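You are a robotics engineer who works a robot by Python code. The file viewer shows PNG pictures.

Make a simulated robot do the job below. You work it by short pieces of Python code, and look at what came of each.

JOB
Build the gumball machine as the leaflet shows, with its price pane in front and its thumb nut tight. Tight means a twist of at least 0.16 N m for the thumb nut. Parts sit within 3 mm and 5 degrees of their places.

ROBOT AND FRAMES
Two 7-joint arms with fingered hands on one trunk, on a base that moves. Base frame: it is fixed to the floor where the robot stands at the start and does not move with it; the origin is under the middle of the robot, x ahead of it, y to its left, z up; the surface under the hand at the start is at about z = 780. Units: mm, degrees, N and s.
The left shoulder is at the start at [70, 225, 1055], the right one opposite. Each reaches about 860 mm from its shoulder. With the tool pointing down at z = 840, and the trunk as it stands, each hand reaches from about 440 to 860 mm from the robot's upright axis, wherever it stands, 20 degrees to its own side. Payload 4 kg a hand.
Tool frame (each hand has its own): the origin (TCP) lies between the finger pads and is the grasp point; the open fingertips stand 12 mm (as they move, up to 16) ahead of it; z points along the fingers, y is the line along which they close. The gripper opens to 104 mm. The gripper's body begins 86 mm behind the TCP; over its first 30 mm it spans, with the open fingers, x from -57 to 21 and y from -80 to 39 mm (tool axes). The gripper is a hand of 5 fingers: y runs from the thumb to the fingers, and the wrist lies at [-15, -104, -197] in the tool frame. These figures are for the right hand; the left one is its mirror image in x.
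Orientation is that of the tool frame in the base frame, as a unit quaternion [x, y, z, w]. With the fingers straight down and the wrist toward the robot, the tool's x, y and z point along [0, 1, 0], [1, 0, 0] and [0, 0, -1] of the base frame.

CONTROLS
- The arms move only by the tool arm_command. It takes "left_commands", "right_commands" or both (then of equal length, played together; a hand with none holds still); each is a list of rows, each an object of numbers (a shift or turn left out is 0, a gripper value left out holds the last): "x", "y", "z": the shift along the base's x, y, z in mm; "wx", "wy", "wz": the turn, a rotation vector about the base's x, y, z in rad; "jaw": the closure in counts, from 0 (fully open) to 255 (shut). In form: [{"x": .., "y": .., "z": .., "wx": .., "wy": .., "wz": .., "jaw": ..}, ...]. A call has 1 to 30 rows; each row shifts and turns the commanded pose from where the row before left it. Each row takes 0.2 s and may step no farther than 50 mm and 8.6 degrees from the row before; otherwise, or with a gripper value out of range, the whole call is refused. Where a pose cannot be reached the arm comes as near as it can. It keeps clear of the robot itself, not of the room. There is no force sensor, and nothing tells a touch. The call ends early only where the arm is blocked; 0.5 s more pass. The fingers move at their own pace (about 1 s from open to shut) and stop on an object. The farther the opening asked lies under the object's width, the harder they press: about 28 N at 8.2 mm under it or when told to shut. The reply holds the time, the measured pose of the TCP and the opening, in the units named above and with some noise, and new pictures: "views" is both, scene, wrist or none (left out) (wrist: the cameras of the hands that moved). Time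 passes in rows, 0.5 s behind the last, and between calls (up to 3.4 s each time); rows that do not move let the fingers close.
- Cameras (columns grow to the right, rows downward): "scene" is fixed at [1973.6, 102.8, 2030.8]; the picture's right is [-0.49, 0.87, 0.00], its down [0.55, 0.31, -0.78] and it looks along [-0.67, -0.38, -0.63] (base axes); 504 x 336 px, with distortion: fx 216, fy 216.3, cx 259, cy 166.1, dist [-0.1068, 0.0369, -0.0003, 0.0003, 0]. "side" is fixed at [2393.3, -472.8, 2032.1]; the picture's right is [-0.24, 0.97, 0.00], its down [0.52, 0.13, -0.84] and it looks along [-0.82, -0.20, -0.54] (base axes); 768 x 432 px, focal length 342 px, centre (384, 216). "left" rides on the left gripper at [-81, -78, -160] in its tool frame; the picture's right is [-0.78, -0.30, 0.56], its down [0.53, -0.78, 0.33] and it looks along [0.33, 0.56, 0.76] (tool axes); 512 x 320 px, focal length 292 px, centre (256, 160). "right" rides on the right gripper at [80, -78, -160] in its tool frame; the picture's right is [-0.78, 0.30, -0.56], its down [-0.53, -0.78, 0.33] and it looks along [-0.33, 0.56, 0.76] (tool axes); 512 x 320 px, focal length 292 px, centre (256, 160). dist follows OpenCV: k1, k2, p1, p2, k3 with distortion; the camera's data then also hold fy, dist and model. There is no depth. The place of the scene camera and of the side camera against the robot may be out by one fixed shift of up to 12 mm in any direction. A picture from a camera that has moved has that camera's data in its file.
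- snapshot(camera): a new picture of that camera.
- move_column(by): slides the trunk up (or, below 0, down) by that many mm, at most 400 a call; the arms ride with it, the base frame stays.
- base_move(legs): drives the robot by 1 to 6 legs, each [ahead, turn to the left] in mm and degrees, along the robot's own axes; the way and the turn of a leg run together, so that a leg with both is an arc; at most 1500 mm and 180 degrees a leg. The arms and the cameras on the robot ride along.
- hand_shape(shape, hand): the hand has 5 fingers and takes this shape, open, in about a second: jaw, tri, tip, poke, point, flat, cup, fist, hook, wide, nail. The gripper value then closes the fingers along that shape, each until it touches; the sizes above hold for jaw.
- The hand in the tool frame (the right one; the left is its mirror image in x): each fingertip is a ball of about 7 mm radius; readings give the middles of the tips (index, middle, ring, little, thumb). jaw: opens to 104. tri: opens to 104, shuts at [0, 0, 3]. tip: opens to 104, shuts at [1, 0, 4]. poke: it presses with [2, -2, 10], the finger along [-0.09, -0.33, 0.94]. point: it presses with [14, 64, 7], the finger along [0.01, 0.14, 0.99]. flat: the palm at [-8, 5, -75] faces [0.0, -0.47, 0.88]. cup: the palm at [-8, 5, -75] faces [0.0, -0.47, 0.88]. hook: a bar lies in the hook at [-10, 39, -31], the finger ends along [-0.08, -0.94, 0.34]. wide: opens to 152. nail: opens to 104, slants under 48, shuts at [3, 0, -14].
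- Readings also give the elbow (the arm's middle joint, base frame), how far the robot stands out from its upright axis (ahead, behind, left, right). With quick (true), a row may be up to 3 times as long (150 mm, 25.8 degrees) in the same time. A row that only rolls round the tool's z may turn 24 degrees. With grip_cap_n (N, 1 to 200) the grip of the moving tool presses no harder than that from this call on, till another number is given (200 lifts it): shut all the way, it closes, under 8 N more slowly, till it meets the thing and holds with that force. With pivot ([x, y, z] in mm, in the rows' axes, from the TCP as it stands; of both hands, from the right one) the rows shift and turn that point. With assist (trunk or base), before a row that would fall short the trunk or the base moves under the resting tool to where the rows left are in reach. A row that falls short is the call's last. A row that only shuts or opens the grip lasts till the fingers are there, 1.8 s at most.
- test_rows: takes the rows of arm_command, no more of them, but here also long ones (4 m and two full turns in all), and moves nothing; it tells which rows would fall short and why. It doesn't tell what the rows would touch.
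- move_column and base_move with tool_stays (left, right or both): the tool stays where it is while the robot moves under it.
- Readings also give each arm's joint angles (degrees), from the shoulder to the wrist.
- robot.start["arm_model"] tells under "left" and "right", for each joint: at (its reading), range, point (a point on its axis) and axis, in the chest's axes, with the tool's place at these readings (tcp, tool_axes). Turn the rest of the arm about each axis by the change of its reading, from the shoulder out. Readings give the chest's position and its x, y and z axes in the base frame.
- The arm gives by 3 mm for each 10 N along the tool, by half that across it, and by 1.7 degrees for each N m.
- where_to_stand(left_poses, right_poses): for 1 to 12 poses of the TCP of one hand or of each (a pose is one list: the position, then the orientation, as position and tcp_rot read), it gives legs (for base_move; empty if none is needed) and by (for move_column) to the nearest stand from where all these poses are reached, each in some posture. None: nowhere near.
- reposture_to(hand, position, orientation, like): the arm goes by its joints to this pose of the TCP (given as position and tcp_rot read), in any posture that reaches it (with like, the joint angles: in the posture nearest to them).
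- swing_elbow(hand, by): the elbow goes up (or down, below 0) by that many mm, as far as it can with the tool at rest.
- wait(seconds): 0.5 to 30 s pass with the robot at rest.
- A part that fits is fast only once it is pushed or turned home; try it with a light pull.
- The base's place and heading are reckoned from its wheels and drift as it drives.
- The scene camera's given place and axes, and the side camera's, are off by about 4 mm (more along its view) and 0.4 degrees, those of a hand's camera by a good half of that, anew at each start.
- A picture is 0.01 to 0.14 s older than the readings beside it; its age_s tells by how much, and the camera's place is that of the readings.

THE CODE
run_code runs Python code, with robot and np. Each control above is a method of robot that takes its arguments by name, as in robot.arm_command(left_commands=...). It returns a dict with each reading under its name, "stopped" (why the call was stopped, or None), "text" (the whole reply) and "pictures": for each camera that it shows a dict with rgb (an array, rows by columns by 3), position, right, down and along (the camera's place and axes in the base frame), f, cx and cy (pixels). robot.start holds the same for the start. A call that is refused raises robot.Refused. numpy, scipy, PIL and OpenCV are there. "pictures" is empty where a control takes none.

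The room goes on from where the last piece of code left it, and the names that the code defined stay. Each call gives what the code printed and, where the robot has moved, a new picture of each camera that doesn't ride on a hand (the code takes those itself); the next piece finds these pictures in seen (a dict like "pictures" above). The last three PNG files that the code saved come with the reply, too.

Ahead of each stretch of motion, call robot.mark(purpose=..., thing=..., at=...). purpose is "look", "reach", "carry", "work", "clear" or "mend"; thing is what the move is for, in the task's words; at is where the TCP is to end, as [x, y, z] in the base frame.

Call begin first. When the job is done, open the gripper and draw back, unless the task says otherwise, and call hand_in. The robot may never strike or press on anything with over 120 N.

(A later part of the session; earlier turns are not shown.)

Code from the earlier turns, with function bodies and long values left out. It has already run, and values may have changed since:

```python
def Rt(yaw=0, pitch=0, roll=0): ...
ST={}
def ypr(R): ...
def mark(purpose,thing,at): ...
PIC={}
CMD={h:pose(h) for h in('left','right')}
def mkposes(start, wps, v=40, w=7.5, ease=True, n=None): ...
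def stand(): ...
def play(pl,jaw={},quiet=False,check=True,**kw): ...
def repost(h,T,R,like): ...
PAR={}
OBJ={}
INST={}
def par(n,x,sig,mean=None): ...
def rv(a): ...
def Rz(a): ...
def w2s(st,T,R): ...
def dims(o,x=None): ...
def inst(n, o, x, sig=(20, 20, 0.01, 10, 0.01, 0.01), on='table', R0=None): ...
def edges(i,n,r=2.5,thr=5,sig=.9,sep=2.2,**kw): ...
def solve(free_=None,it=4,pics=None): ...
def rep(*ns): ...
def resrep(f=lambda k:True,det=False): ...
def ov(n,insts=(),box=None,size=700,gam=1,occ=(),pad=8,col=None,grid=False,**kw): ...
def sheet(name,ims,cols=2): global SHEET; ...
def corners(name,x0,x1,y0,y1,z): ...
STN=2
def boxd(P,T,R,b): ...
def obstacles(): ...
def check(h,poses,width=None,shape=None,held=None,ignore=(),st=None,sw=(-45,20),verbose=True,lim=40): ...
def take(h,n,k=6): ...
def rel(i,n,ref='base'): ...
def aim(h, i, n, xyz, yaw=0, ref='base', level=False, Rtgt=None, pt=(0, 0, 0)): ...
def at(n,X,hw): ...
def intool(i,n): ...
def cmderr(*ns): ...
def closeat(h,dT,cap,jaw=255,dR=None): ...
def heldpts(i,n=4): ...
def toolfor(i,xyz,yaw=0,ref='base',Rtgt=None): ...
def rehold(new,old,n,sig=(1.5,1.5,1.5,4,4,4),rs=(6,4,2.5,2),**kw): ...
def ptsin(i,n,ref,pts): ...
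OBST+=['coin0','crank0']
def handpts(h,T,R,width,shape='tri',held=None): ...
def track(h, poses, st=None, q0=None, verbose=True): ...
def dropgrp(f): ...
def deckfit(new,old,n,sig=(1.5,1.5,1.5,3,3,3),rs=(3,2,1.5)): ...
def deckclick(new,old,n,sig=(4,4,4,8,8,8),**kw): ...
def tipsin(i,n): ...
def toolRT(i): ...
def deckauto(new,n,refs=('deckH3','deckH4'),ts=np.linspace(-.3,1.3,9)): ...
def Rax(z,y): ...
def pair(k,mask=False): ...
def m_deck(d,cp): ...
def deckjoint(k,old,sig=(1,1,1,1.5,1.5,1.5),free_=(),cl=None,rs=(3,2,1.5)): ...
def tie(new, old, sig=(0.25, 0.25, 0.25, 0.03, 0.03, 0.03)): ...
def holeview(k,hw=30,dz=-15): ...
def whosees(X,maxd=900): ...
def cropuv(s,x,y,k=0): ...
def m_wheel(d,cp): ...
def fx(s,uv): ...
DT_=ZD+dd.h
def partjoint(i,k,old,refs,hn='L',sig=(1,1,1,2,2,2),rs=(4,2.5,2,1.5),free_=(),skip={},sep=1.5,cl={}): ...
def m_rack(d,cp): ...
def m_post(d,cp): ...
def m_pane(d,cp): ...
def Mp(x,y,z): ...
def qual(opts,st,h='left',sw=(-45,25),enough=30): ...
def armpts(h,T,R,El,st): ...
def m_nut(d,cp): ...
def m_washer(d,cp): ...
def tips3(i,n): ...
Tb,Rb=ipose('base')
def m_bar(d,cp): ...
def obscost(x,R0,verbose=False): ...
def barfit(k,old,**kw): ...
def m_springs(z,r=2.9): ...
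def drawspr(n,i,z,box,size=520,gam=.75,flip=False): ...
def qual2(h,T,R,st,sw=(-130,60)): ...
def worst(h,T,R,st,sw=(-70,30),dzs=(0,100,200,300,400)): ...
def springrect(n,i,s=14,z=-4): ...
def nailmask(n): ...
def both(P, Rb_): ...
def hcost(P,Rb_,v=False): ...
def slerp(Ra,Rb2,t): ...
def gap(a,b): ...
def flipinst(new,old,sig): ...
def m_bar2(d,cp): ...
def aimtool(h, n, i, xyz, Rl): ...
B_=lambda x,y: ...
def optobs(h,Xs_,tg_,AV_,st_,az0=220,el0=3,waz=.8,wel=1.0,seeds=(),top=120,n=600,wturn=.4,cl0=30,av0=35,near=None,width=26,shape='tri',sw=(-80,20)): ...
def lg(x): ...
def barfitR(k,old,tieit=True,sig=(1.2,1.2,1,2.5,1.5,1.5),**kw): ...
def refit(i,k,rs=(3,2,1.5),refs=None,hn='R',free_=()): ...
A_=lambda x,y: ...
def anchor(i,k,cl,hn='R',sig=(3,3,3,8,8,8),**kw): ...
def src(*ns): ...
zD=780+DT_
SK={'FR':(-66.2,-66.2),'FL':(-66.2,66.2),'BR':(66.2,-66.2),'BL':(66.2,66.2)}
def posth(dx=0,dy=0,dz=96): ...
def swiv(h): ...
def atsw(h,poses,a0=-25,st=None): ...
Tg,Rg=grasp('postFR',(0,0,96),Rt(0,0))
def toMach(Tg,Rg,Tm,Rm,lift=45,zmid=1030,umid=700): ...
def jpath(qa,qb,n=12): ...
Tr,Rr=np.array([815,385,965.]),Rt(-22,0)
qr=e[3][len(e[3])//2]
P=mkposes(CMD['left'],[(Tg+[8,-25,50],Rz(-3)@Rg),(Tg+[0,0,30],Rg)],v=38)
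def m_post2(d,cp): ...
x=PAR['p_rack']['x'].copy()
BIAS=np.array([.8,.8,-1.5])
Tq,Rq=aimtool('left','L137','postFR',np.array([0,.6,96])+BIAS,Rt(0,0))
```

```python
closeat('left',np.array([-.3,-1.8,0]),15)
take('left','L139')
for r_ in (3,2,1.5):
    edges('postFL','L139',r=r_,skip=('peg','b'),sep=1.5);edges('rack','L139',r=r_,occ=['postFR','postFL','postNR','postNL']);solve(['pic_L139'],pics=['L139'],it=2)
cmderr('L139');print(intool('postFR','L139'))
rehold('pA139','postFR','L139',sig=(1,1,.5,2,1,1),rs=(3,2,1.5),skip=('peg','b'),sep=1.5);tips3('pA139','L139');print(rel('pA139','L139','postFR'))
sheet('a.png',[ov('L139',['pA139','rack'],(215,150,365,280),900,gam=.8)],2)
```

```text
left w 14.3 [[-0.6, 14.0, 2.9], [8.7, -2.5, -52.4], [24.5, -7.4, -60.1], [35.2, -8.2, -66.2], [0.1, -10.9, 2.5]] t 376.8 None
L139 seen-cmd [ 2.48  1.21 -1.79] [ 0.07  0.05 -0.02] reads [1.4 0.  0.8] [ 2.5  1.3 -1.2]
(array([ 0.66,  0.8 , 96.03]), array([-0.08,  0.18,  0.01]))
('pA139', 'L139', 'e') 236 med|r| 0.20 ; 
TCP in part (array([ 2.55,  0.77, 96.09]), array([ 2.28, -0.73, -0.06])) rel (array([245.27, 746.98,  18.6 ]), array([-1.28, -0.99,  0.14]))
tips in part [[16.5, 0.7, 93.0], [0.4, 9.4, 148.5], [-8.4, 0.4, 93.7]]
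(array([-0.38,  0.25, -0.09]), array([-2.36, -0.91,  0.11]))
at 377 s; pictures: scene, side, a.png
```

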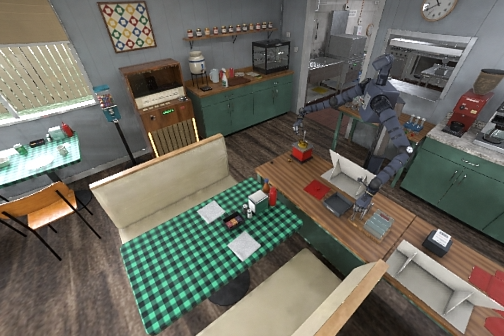

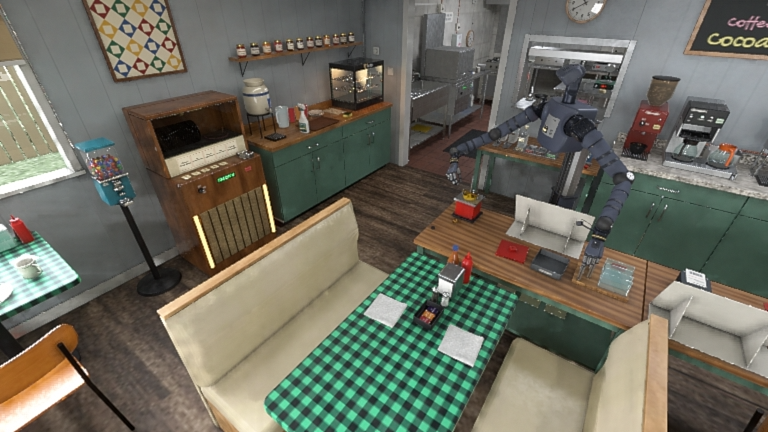

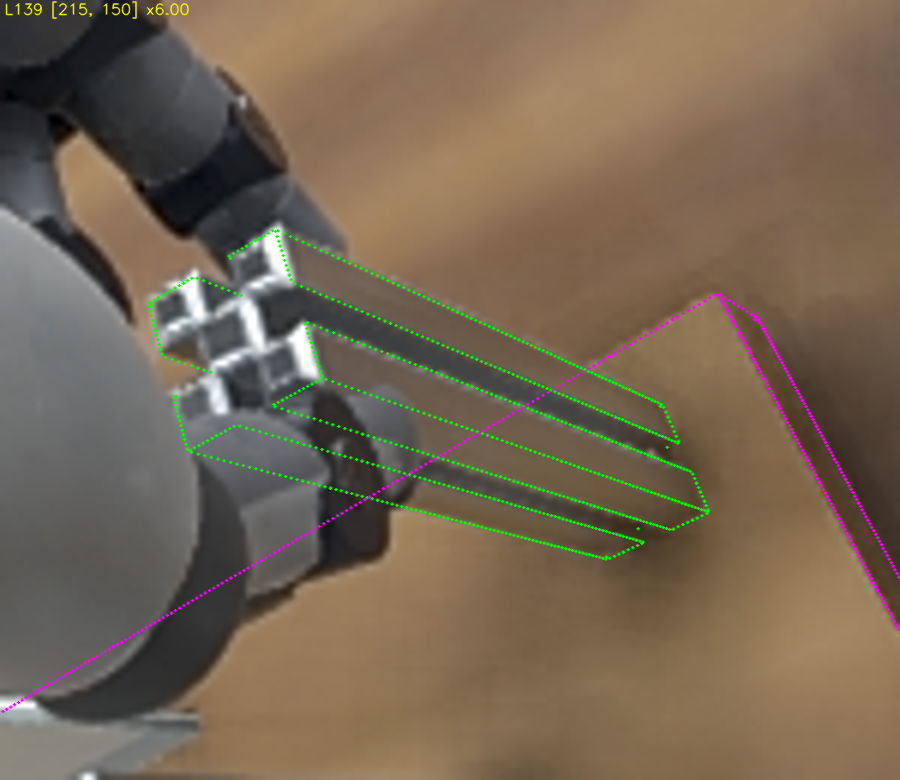

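```python
Tm,Rm=w2s(STN,Mp(66.2,66.2,zD+96),Rb@Rt(-90))
mark('carry','post',Tm)
OBST.remove('postFR')
T0,R0=CMD['left']
play({'left':[(T0+[0,0,z],R0) for z in (4,11,21,33,42)]})
take('left','L140')
T_,R_=toolRT('pA139');inst('pA140','post',[*T_,0,0,0],(1,1,1,3,3,3),on='tool',R0=R_)
for r_ in (4,3,2,1.5): edges('pA140','L140',r=r_,sep=1.5);solve(['p_pA140'],pics=['L140'],it=2)
resrep(lambda k:k[1]=='L140');print(intool('pA140','L140'));tips3('pA140','L140')
sheet('a.png',[ov('L140',['pA140','rack'],(215,150,365,280),900,gam=.8),ov('L140',[],(215,150,365,280),900,gam=.8)],2)
```

```text
EXTRA {"left joints allow a turn about the tool's z of": [10.0, -170.0]}
left at [723.3 518.  941. ] ypr [-1.2  0.3  0.1] err [2.1 0.5 2.4] [ 0.1  0.  -0. ] w 11.6 q [-47, 38, 42, 84, 49, -35, 14] elb [ 332  562 1248] {'cam': 649, 'wrist': 725, 'fore': 714, 'leaf': 96} n 5 t 378.3
('pA140', 'L140', 'e') 275 med|r| 0.19 ; 
(array([-0.19,  0.08, 96.32]), array([1.57, 2.28, 0.45]))
tips in part [[12.8, -0.5, 92.5], [-4.7, 7.2, 155.0], [-11.0, -0.1, 93.4]]
at 378 s; pictures: scene, side, a.png
```

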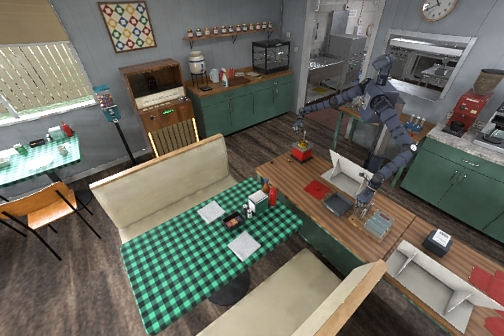

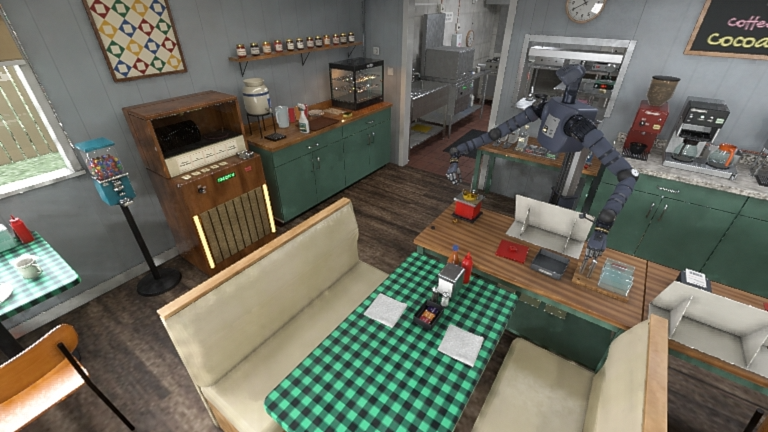

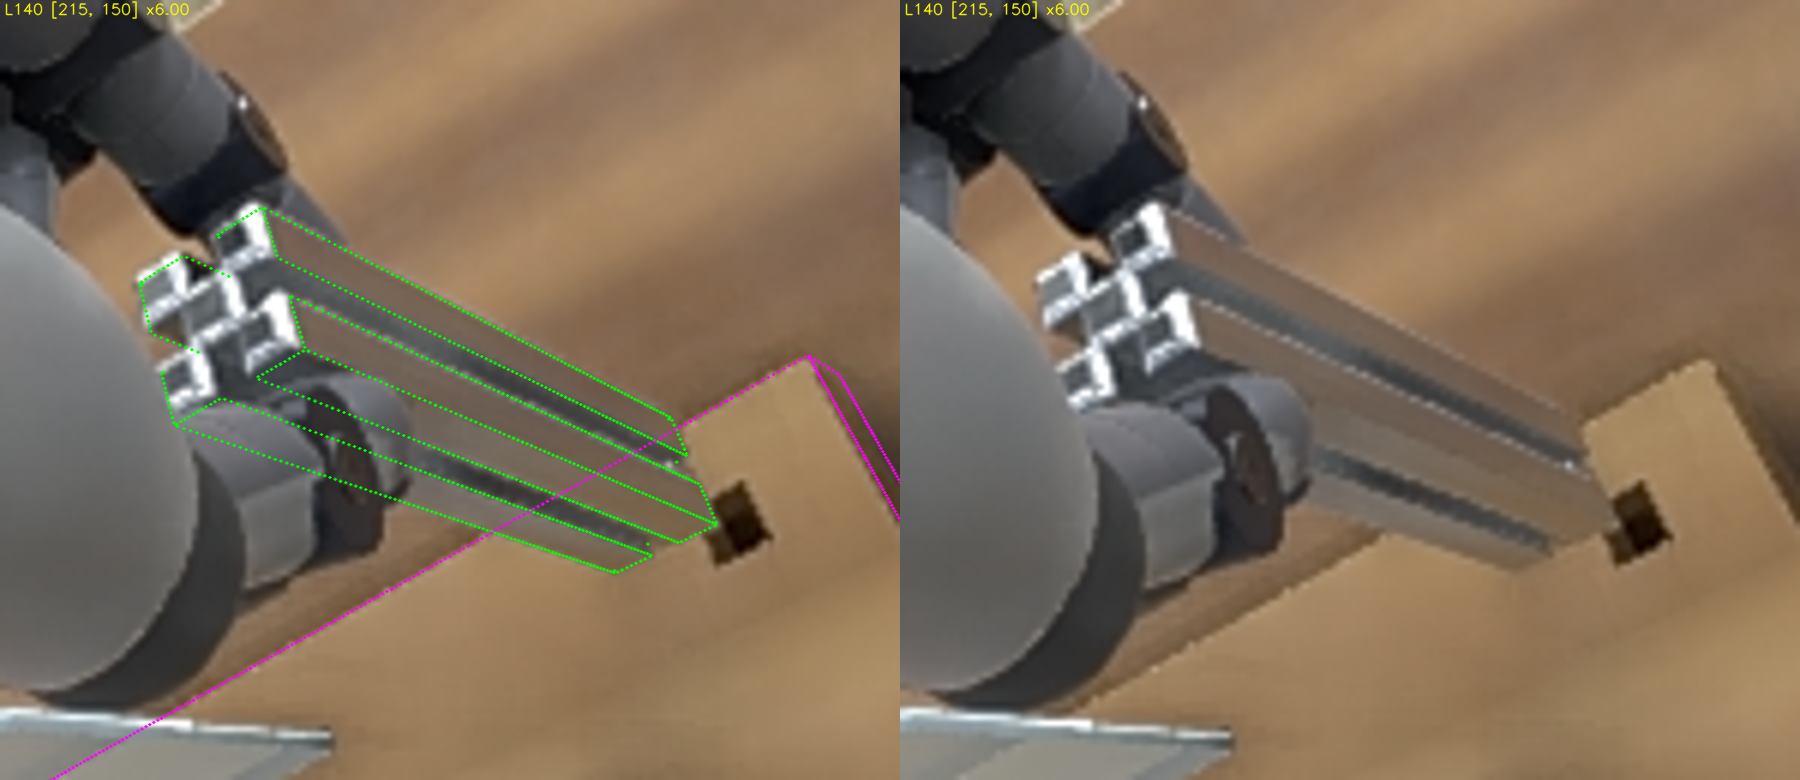

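```python
def carrypost(i,sk,yaw=-90,h=22,umid=690,go_=True,v=45,first=None):
    x,y=SK[sk];Tm,Rm=toolfor(i,(x,y,DT_+h),yaw);T0,R0=CMD['left'];y0=ypr(R0)[0];y1=ypr(Rm)[0]
    wps=first or [(np.array([(T0[0]+umid)/2+10,400,1005]),slerp(R0,Rm,.15))]
    wps=wps+[(np.array([umid,150,1045.]),slerp(R0,Rm,.55))]+VIA[sk](Tm,R0,Rm)+[(Tm,Rm)]
    P=mkposes(CMD['left'],wps,v=v,w=7);check('left',P,shape='tip',held=heldpts(i),sw=(-60,10),lim=35);o=track('left',P,verbose=False);print('end q',o[-1][0].round(),'min margin',round(min(x[1] for x in o)),'elb',o[-1][2].round(),'leaf',min(int((boxd(armpts('left',*p,x[2],stand())[:,:3],*obstacles()['leaf'][0])-50).min()) for x,p in zip(o,P)))
    RH=handpts('right',*CMD['right'],40);print('to right hand',round(min(gap(RH,handpts('left',*p,18,'tip',heldpts(i))) for p in P[-5:])))
    if go_: play({'left':P});print('swivel',swiv('left'))
    return P
VIA={'BL':lambda Tm,R0,Rm:[(Tm+[55,85,22],slerp(R0,Rm,.92)),(Tm+[6,10,12],Rm)],
     'BR':lambda Tm,R0,Rm:[(Tm+[100,150,25],slerp(R0,Rm,.9)),(Tm+[50,35,20],Rm),(Tm+[6,4,11],Rm)],
     'FL':lambda Tm,R0,Rm:[(Tm+[150,130,25],slerp(R0,Rm,.9)),(Tm+[50,55,22],Rm),(Tm+[4,8,12],Rm)]}
P=carrypost('pA140','BL',go_=False)
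```

```text
check 18 {'held-deckM': (10, 17, ''), 'held-bodyM': (23, 17, ''), 'held-wheelM': (20, 17, '')}
end q [ 29.  25. -36.  95.  42. -65.  -7.] min margin 17 elb [ 490.  259. 1171.] leaf 71
to right hand 207
at 378 s; pictures: none, as the robot has not moved
```

```python
play({'left':P});print('swivel',swiv('left'))
pair(141)
T_,R_=toolRT('pA140');inst('pA141','post',[*T_,0,0,0],(1,1,1,3,3,3),on='@L141',R0=R_)
sheet('a.png',[ov('L141',['pA141','deckM','barM'],(0,0,512,320),900,gam=.8),ov('R141',['pA141','deckM','barM'],(0,0,512,320),900,gam=.8)],2)
X=Mp(66.2,66.2,zD+15)
sheet('b.png',[ov('L141',['pA141','deckM'],at('L141',X,45),800,gam=.8),ov('R141',['pA141','deckM'],at('R141',X,40),800,gam=.8)],2)
```

```text
EXTRA {"left joints allow a turn about the tool's z of": [160.0, -110.0]}
left at [ 517.6 -157.2 1034.3] ypr [-90.7   2.2   0.3] err [-0.7 -2.  -2.2] [ 0.1  0.1 -0.1] w 12.8 q [30, 26, -38, 95, 42, -64, -6] elb [ 496  259 1172] {'cam': 160, 'wrist': 97, 'fore': 179, 'leaf': 77} n 18 t 382.3
swivel -48
at 382 s; pictures: scene, side, a.png, b.png
```

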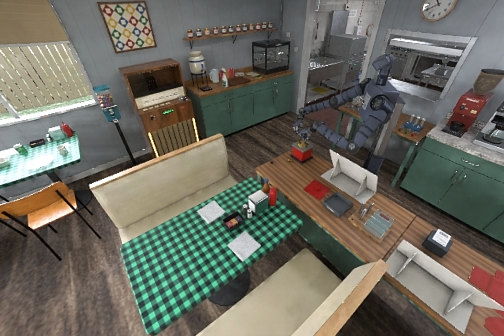

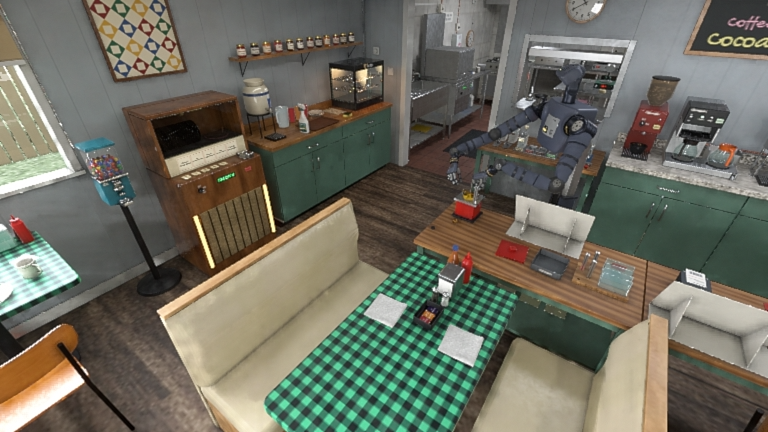

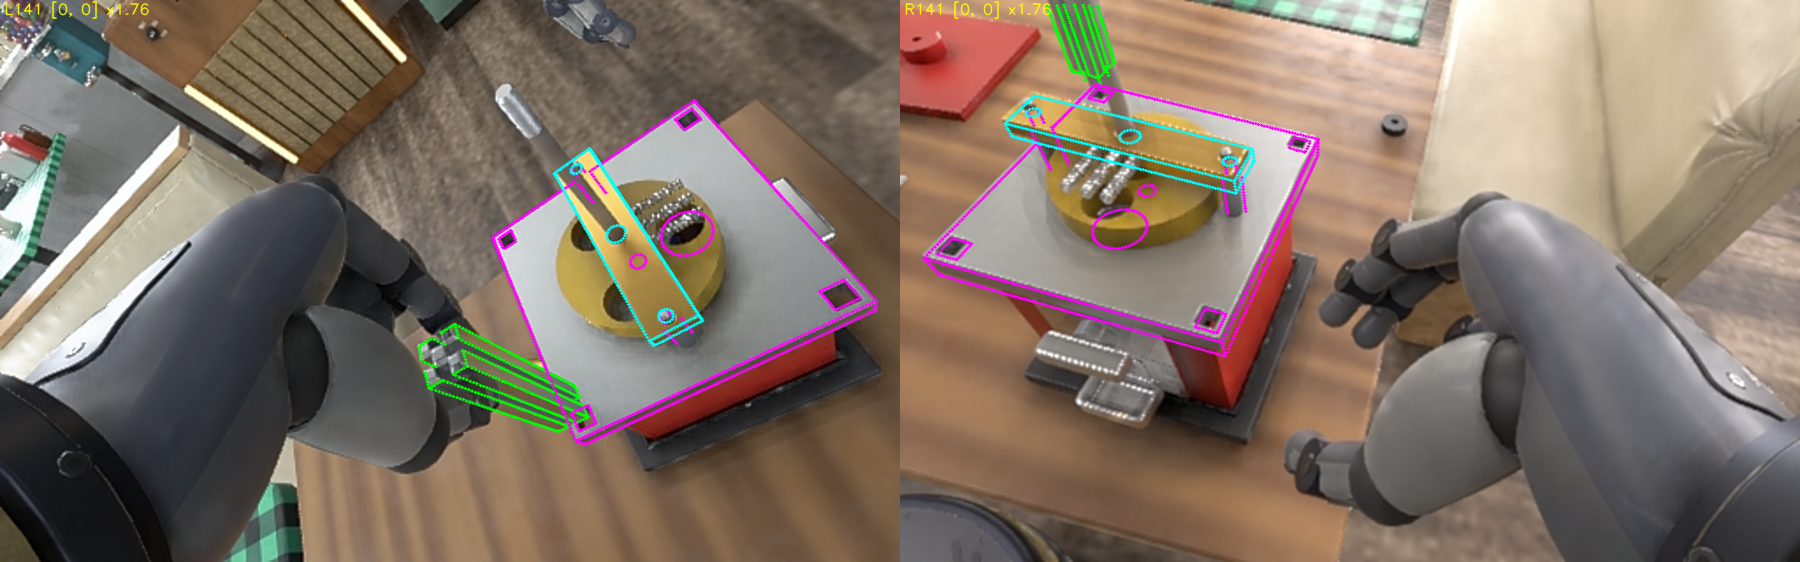

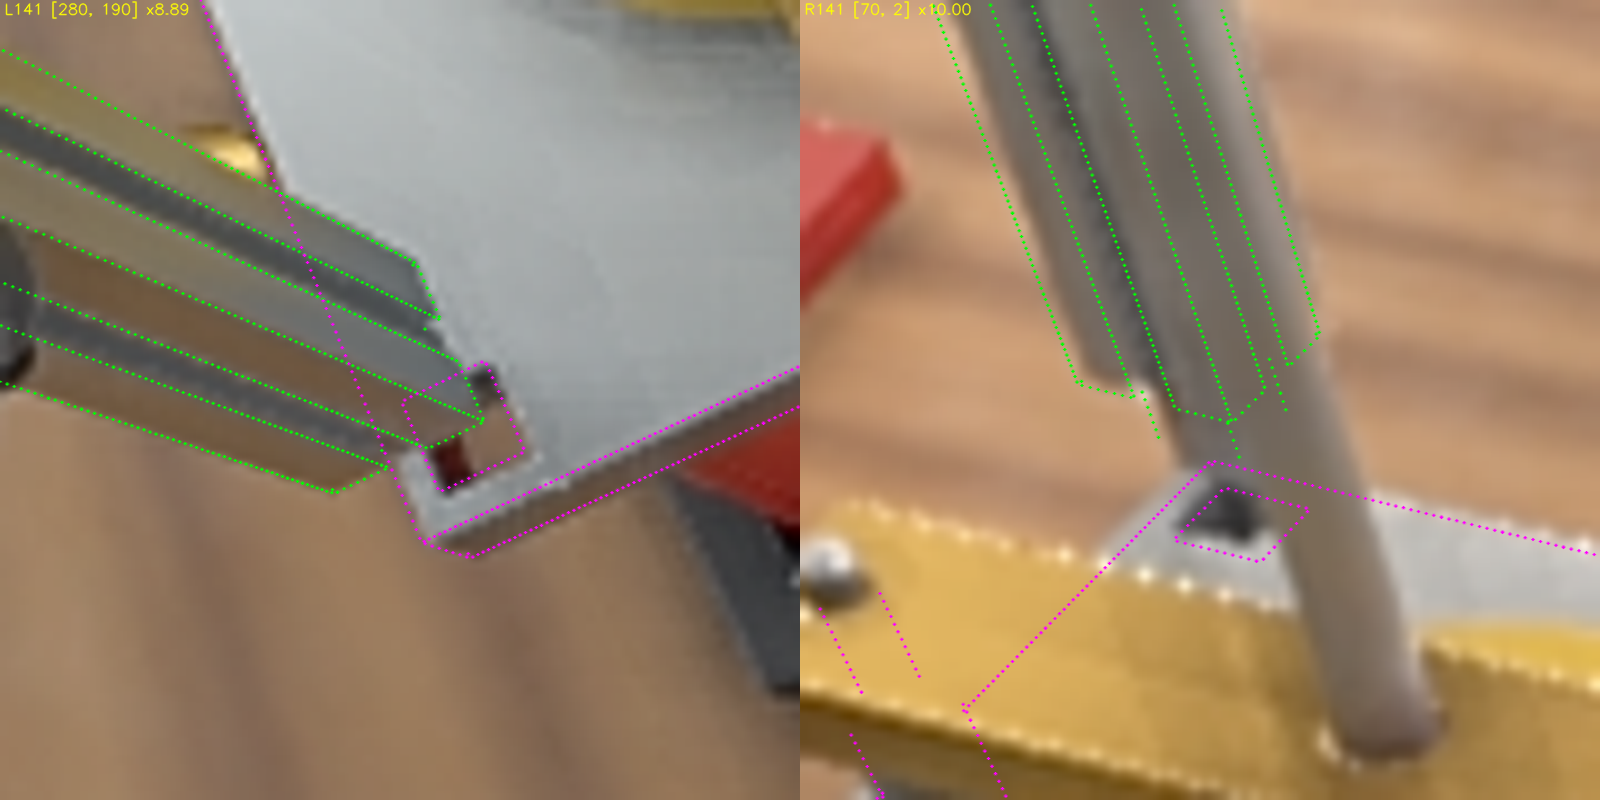

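```python
print(OBJ['base']['fn'](dims('base'),np.array([500,0,500.]))['b'])
RF4={'base':{'only':('rod','thr')},'deckM':{'skip':('u','big','hole','ob','pin','ptip')},'barM':{'skip':('u','hole','hL','hR')},'wheelM':{'sep':1.5,'only':('top','bot')}}
par('pic_R141',np.zeros(6),(1.5,1.5,1.5,.15,.15,.15))
partjoint('pA141',141,'pA140',RF4,hn='L',sig=(1,1,1,2,2,2),rs=(4,3,2,1.5),free_=('p_barM',),skip={'R':('peg',),'L':('peg',)});rep('p_barM')
def postrep(i,n,sk):
    x,y=SK[sk];p=ptsin(i,n,'base',[(0,0,-12),(0,0,0),(0,0,108.5)])-[x,y,DT_];a=rel(i,n)[1];print('tip',p[0].round(2),'foot',p[1].round(2),'top',p[2].round(2),'yaw',round((a[0]+45)%90-45,2),'| in tool',*[z.round(2) for z in intool(i,n)])
postrep('pA141','L141','BL')
sheet('b.png',[ov('L141',['pA141','deckM'],at('L141',X,45),800,gam=.8),ov('R141',['pA141','deckM','barM'],at('R141',X,40),800,gam=.8)],2)
```

```text
[(np.float64(-79.09710486647057), np.float64(79.09710486647057), np.float64(-79.09710486647057), np.float64(79.09710486647057), 0, np.float64(13.61488217018836)), (0, 0, np.float64(3.5327149502758317), (0, np.float64(293.21376092954625)))]
('pA141', 'L141', 'e') 286 med|r| 0.30 ; ('base', 'L141', 'e') 82 med|r| 0.43 ; ('deckM', 'L141', 'e') 416 med|r| 0.14 ; ('barM', 'L141', 'e') 111 med|r| 0.11 ; ('wheelM', 'L141', 'e') 131 med|r| 0.25 ; ('pA141', 'R141', 'e') 127 med|r| 0.30 ; ('base', 'R141', 'e') 58 med|r| 0.54 ; ('deckM', 'R141', 'e') 392 med|r| 0.08 ; ('barM', 'R141', 'e') 256 med|r| 0.24 ; ('wheelM', 'R141', 'e') 109 med|r| 0.11 ; 
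pic_L141 [ 0.36 -0.63  0.68  0.06  0.11  0.02] +- [0.1  0.15 0.23 0.07 0.04 0.04]
pic_R141 [-0.78 -1.75 -0.57  0.07  0.11  0.06] +- [0.2  0.14 0.39 0.07 0.07 0.06]
p_pA141 [-0.21 -2.78 97.44  0.3   0.18 -0.15] +- [0.15 0.17 0.51 0.47 0.22 0.2 ]
rel base [ 67.26  62.93 157.97] ypr [-90.46   0.32  -0.34]
L141 seen-cmd [ 0.64 -2.64 -0.91] [ 0.15  0.19 -0.15] reads [-0.7 -2.  -2.2] [ 1.3 -2.  -1. ]
p_barM [  0.17   0.48 175.3    0.32   0.18   0.24] +- [0.11 0.12 0.15 0.14 0.16 0.25]
tip [ 0.99 -3.2   7.94] foot [ 1.06 -3.27 19.93] top [  1.7   -3.88 128.43] yaw -0.46 | in tool [-1.39 -0.84 97.47] [1.87 2.47 0.59]
at 382 s; pictures: b.png
```

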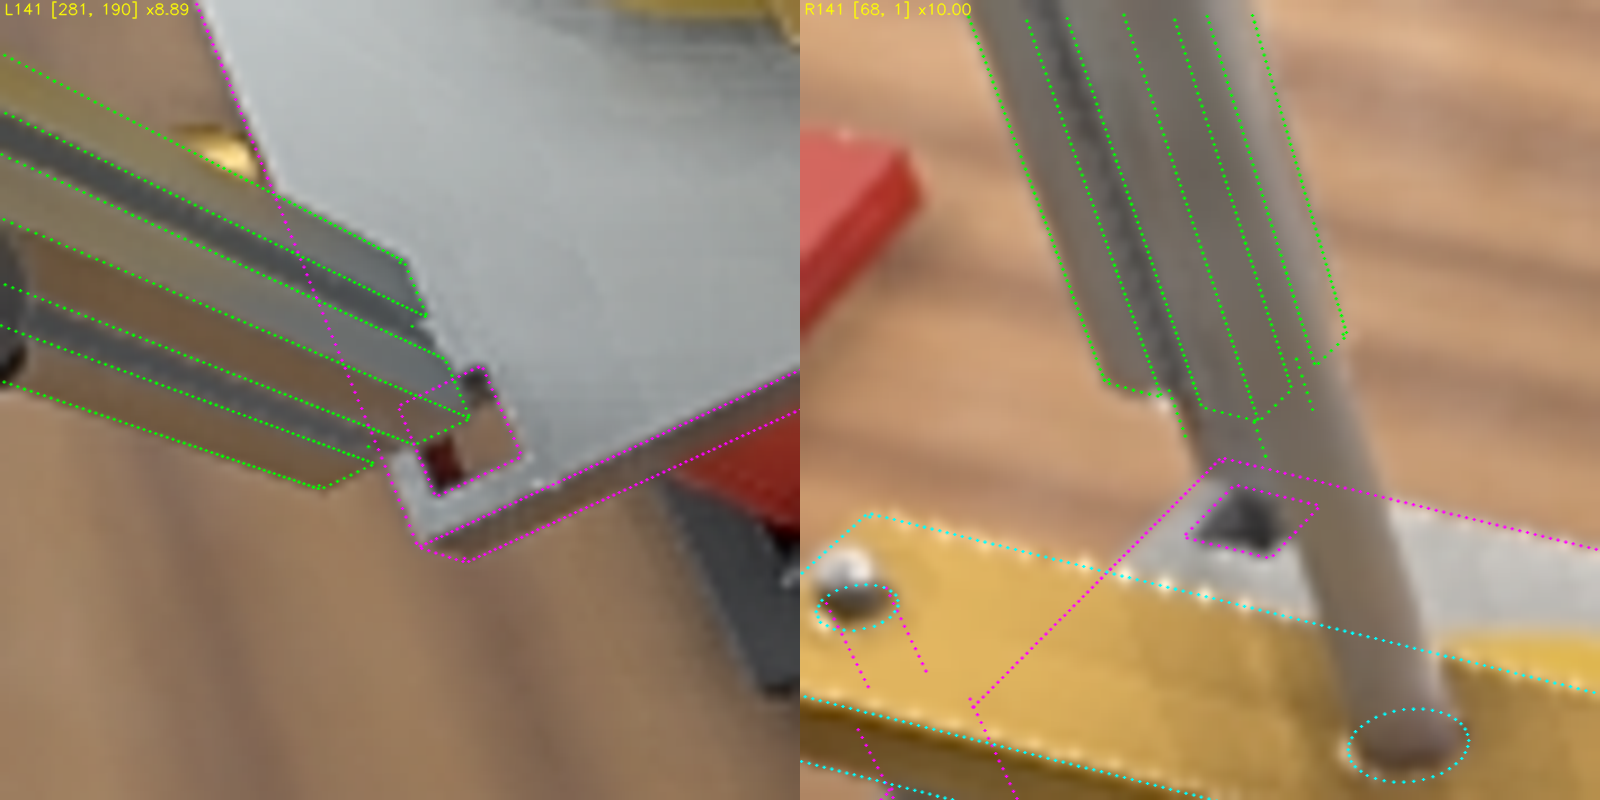

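```python
def postfit(k,old,sk,nm,tieR=True,rs=(3,2,1.5),sig=(1,1,1,1.5,1.5,1.5)):
    prev=sorted([n for n in PIC if n.startswith('R') and n[1:].isdigit() and int(n[1:])<k],key=lambda n:int(n[1:]))[-1]
    pair(k)
    if tieR: tie('R%d'%k,prev,(.5,.5,.5,.05,.05,.05))
    i='%s%d'%(nm,k);partjoint(i,k,old,RF4,hn='L',sig=sig,rs=rs,skip={'R':('peg',),'L':('peg',)});postrep(i,'L%d'%k,sk)
    X=Mp(*SK[sk],zD+10);sheet('b.png',[ov('L%d'%k,[i,'deckM'],at('L%d'%k,X,45),700,gam=.8),ov('R%d'%k,[i,'deckM'],at('R%d'%k,X,35),700,gam=.8)],2);return i
tg=aim('left','pA141','L141',(66.2,66.2+.3,DT_+2.0),yaw=-90,level=True,pt=(0,0,-12));print(tg[0]-CMD['left'][0],ypr(tg[1]))
play({'left':mkposes(CMD['left'],[tg],n=2)})
postfit(142,'pA141','BL','pA')
```

```text
[-1.52  4.17 -5.96] [-90.15   2.62   0.78]
EXTRA {"left joints allow a turn about the tool's z of": [170.0, -100.0]}
left at [ 515.8 -152.3 1030. ] ypr [-90.3   2.6   0.6] err [-1.  -1.3 -0.5] [ 0.1  0.2 -0.1] w 11.3 q [29, 27, -38, 96, 41, -63, -5] elb [ 493  267 1172] {'cam': 161, 'wrist': 98, 'fore': 180, 'leaf': 78} n 2 t 383.0
('pA142', 'L142', 'e') 296 med|r| 0.29 ; ('base', 'L142', 'e') 88 med|r| 0.33 ; ('deckM', 'L142', 'e') 404 med|r| 0.12 ; ('barM', 'L142', 'e') 107 med|r| 0.13 ; ('wheelM', 'L142', 'e') 130 med|r| 0.20 ; ('pA142', 'R142', 'e') 150 med|r| 0.18 ; ('base', 'R142', 'e') 76 med|r| 0.32 ; ('deckM', 'R142', 'e') 380 med|r| 0.08 ; ('barM', 'R142', 'e') 254 med|r| 0.27 ; ('wheelM', 'R142', 'e') 109 med|r| 0.12 ; 
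pic_L142 [ 1.21 -1.23  0.82  0.03  0.08  0.08] +- [0.09 0.13 0.22 0.06 0.04 0.04]
pic_R142 [-0.77 -1.56 -0.39  0.08  0.11  0.07] +- [0.14 0.11 0.19 0.04 0.04 0.04]
p_pA142 [-2.13 -3.49 98.16 -1.12  0.48 -1.23] +- [0.14 0.16 0.41 0.44 0.18 0.17]
rel base [ 64.31  67.54 151.78] ypr [-88.81   0.37  -1.28]
L142 seen-cmd [ 0.71 -2.1  -0.39] [ 0.09  0.18 -0.02] reads [-1.  -1.3 -0.5] [-0.  -0.4 -1.9]
tip [-2.16  1.41  1.74] foot [-1.89  1.34 13.74] top [  0.56   0.7  122.21] yaw 1.19 | in tool [-1.49 -1.11 98.22] [0.74 2.91 1.88]
at 383 s; pictures: scene, side, b.png
```

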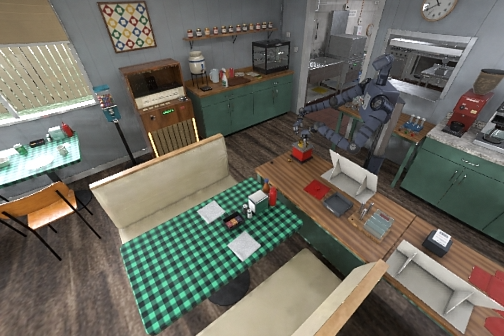

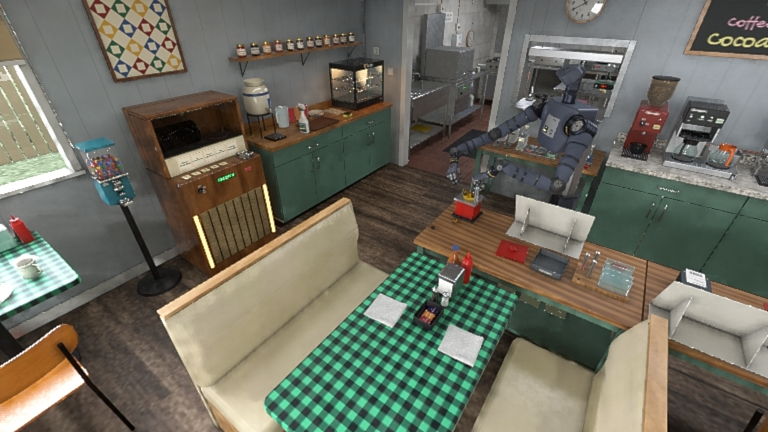

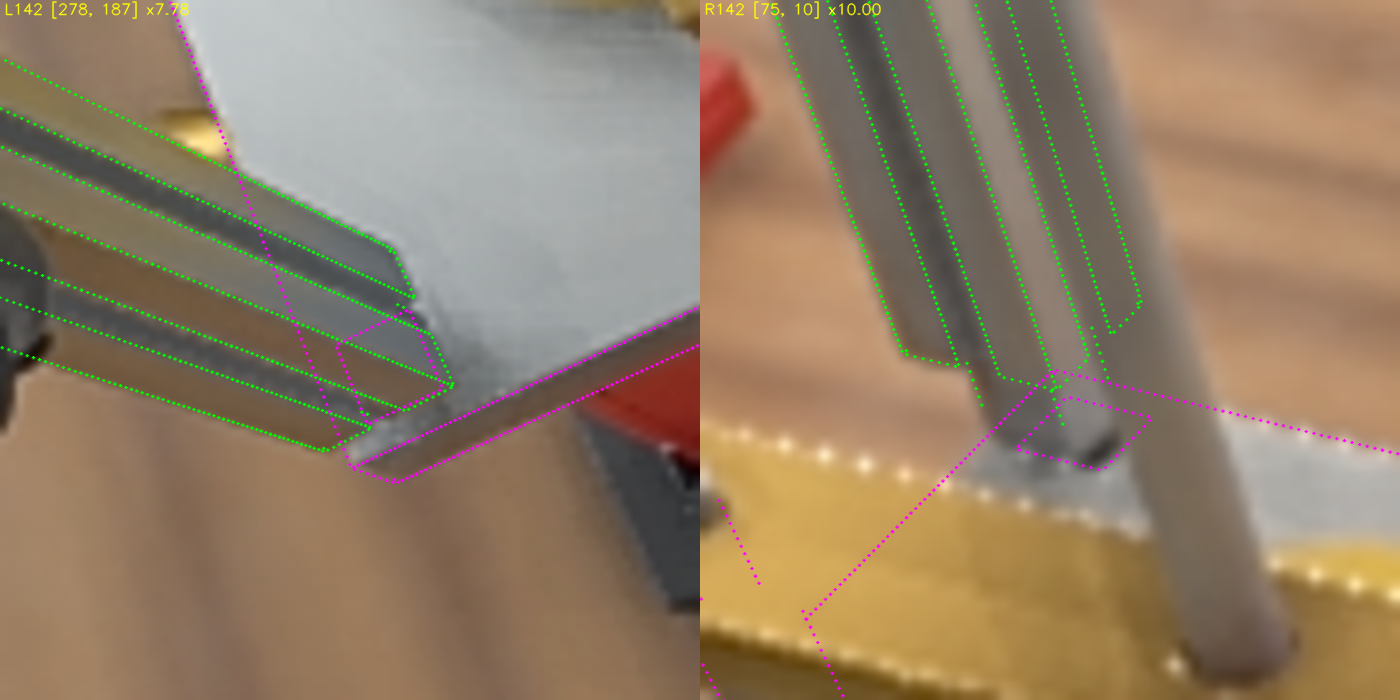

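```python
take('right','R142b',k=12);tie('R142b','R142')
sheet('b.png',[ov('R141',[],(96,28,132,64),600,gam=.7),ov('R142',[],(96,28,132,64),600,gam=.7),ov('R142b',[],(96,28,132,64),600,gam=.7)],3)
take('left','L142b');tie('L142b','L142');T_,R_=toolRT('pA142');inst('pA142b','post',[*T_,0,0,0],(.1,.1,.1,2,2,2),on='@L142b',R0=R_)
sheet('c.png',[ov('L142',['pA142'],(240,170,350,260),800,gam=.8),ov('L142b',['pA142b'],(240,170,350,260),800,gam=.8)],2)
```

```text
at 383 s; pictures: b.png, c.png
```

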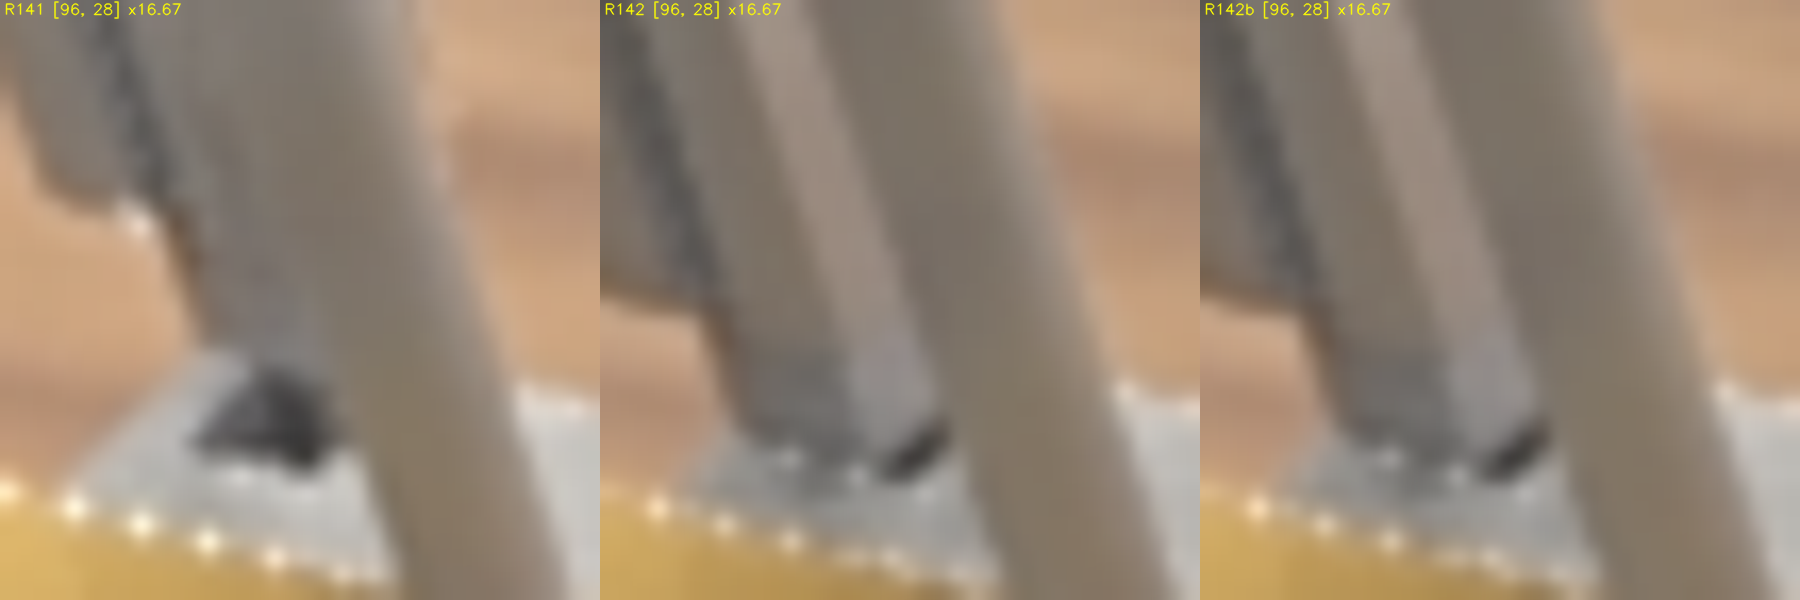

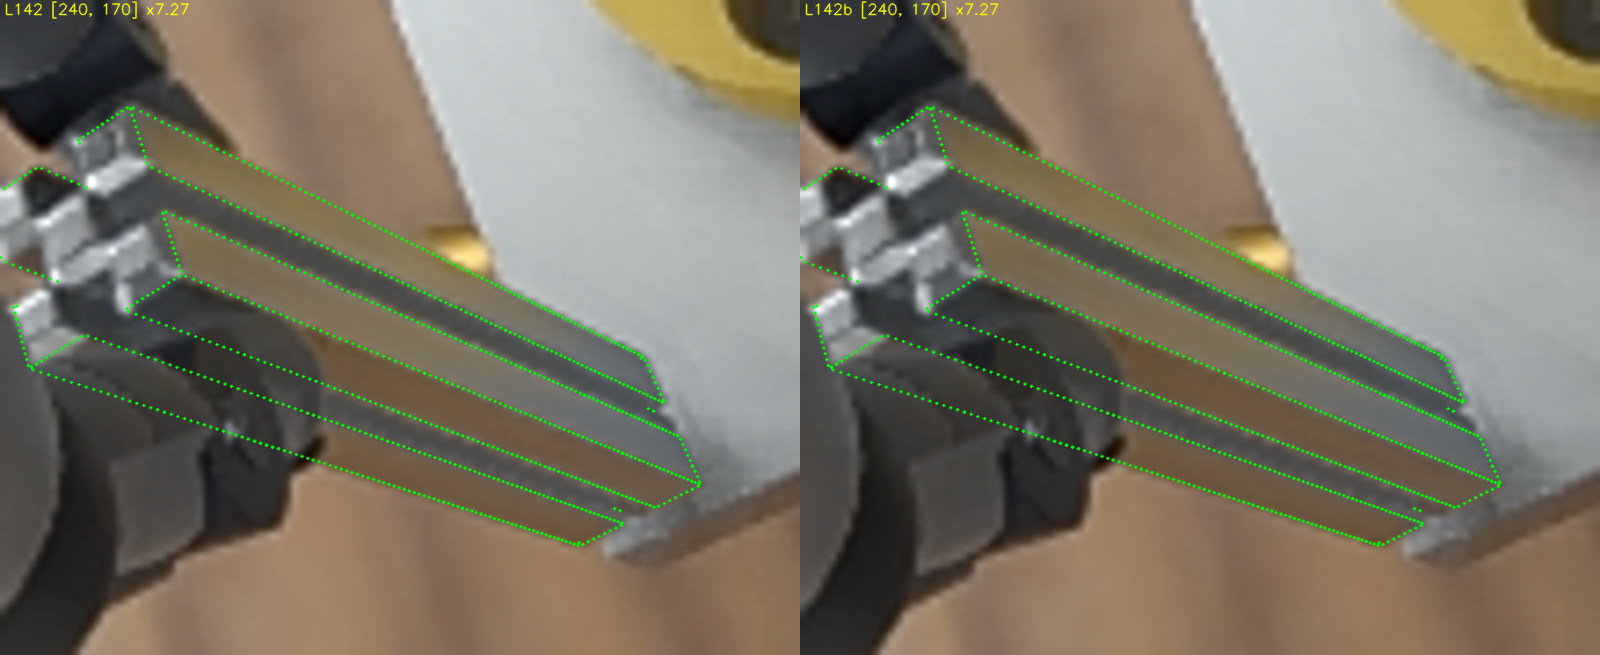

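```python
T0,R0=CMD['left']
play({'left':[(T0+[1.2,-1.2,-1],R0),(T0+[.8,-1.2,-4],R0),(T0+[.4,-1.2,-7],R0)]})
postfit(143,'pA142','BL','pA')
```

```text
EXTRA {"left joints allow a turn about the tool's z of": [160.0, -100.0]}
left at [ 517.8 -153.3 1026.9] ypr [-90.2   2.7   0.6] err [ 0.7 -1.1  3.4] [-0.1  0.1 -0. ] w 12.4 q [29, 27, -38, 95, 41, -62, -6] elb [ 494  266 1172] {'cam': 158, 'wrist': 98, 'fore': 178, 'leaf': 78} n 3 t 384.1
('pA143', 'L143', 'e') 286 med|r| 0.31 ; ('base', 'L143', 'e') 89 med|r| 0.33 ; ('deckM', 'L143', 'e') 409 med|r| 0.11 ; ('barM', 'L143', 'e') 110 med|r| 0.13 ; ('wheelM', 'L143', 'e') 134 med|r| 0.23 ; ('pA143', 'R143', 'e') 150 med|r| 0.15 ; ('base', 'R143', 'e') 76 med|r| 0.30 ; ('deckM', 'R143', 'e') 381 med|r| 0.08 ; ('barM', 'R143', 'e') 256 med|r| 0.25 ; ('wheelM', 'R143', 'e') 109 med|r| 0.09 ; 
pic_L143 [ 0.82 -0.79  0.44  0.05  0.01 -0.  ] +- [0.09 0.13 0.22 0.06 0.04 0.04]
pic_R143 [-1.05 -1.65 -0.42  0.07  0.12  0.06] +- [0.14 0.11 0.19 0.04 0.04 0.04]
p_pA143 [-3.81 -3.98 96.67 -0.05  0.06 -0.96] +- [0.14 0.15 0.45 0.46 0.19 0.18]
rel base [ 64.45  67.57 150.42] ypr [-88.86   0.29  -2.16]
L143 seen-cmd [ 1.99 -1.23  3.81] [-0.04  0.09 -0.07] reads [ 0.7 -1.1  3.4] [1.7 0.2 3.4]
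tip [-2.2   1.43  0.39] foot [-1.75  1.37 12.38] top [  2.35   0.91 120.8 ] yaw 1.14 | in tool [-1.03 -1.01 96.81] [0.68 2.97 2.85]
at 384 s; pictures: scene, side, b.png
```

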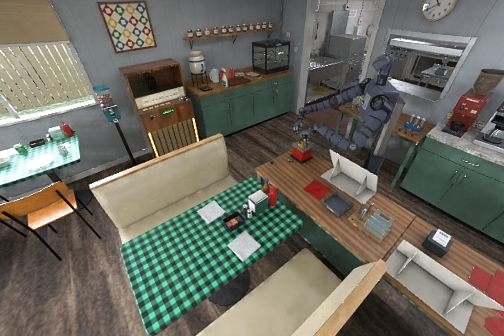

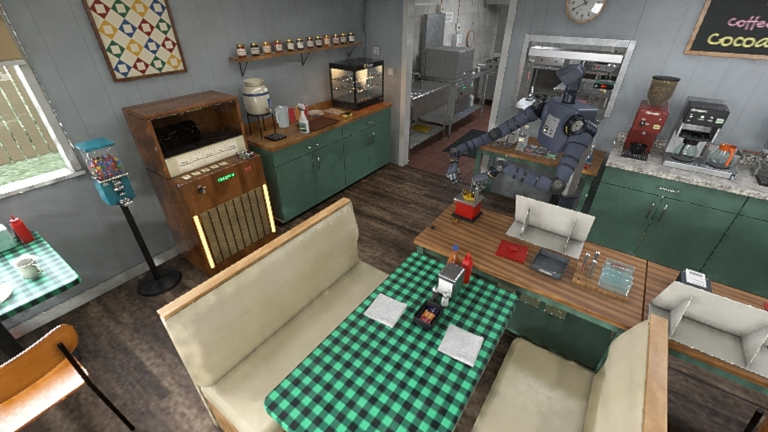

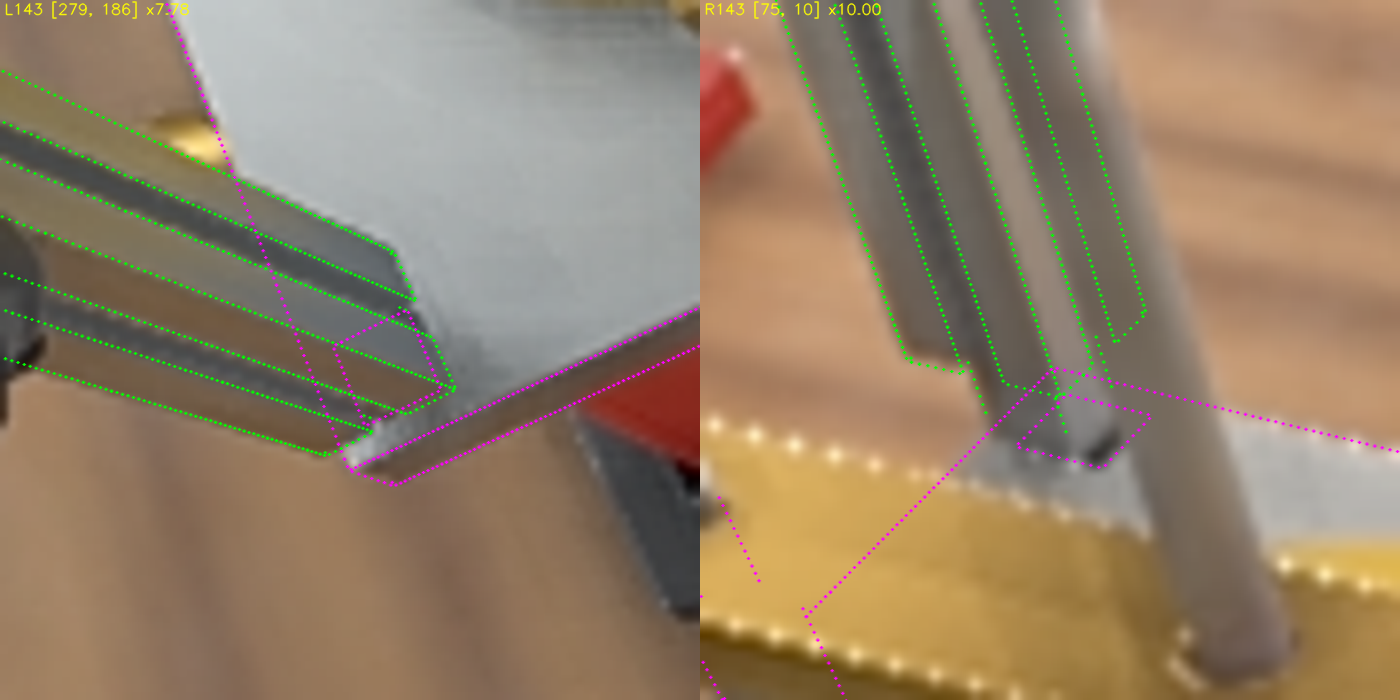

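```python
T0,R0=CMD['left']
dR=rv([-.2,-1.6,-1.0])
play({'left':[(T0+[0,0,6],R0),(T0+[-.7,-1.0,8.5],dR@R0)]})
postfit(144,'pA143','BL','pA')
```

```text
EXTRA {"left joints allow a turn about the tool's z of": [170.0, -100.0]}
left at [ 517.5 -153.4 1031.7] ypr [-91.4   3.    2.3] err [ 1.1 -0.2 -0.3] [-0.2  0.1 -0.2] w 11.7 q [29, 27, -39, 96, 40, -62, -6] elb [ 496  265 1174] {'cam': 162, 'wrist': 98, 'fore': 180, 'leaf': 80} n 2 t 385.0
('pA144', 'L144', 'e') 198 med|r| 0.42 ; ('base', 'L144', 'e') 91 med|r| 0.35 ; ('deckM', 'L144', 'e') 412 med|r| 0.12 ; ('barM', 'L144', 'e') 103 med|r| 0.15 ; ('wheelM', 'L144', 'e') 133 med|r| 0.28 ; ('pA144', 'R144', 'e') 142 med|r| 0.17 ; ('base', 'R144', 'e') 76 med|r| 0.45 ; ('deckM', 'R144', 'e') 386 med|r| 0.07 ; ('barM', 'R144', 'e') 256 med|r| 0.27 ; ('wheelM', 'R144', 'e') 109 med|r| 0.13 ; 
pic_L144 [ 0.21 -1.38  1.09  0.04  0.11  0.03] +- [0.09 0.13 0.22 0.06 0.04 0.04]
pic_R144 [-1.09 -1.8  -0.29  0.07  0.11  0.04] +- [0.14 0.11 0.19 0.04 0.04 0.04]
p_pA144 [-4.9  -2.98 97.44 -2.49 -0.32 -0.08] +- [0.2  0.2  0.49 0.56 0.23 0.22]
rel base [ 64.79  64.95 154.81] ypr [-87.38  -0.43  -0.84]
L144 seen-cmd [ 1.48 -1.29  0.49] [-0.17  0.19 -0.07] reads [ 1.1 -0.2 -0.3] [ 1.5  0.4 -0.9]
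tip [-1.58 -1.34  4.77] foot [-1.41 -1.25 16.77] top [  0.15  -0.37 125.26] yaw 2.62 | in tool [-1.33 -0.22 97.6 ] [-1.79  2.52  3.03]
at 385 s; pictures: scene, side, b.png
```

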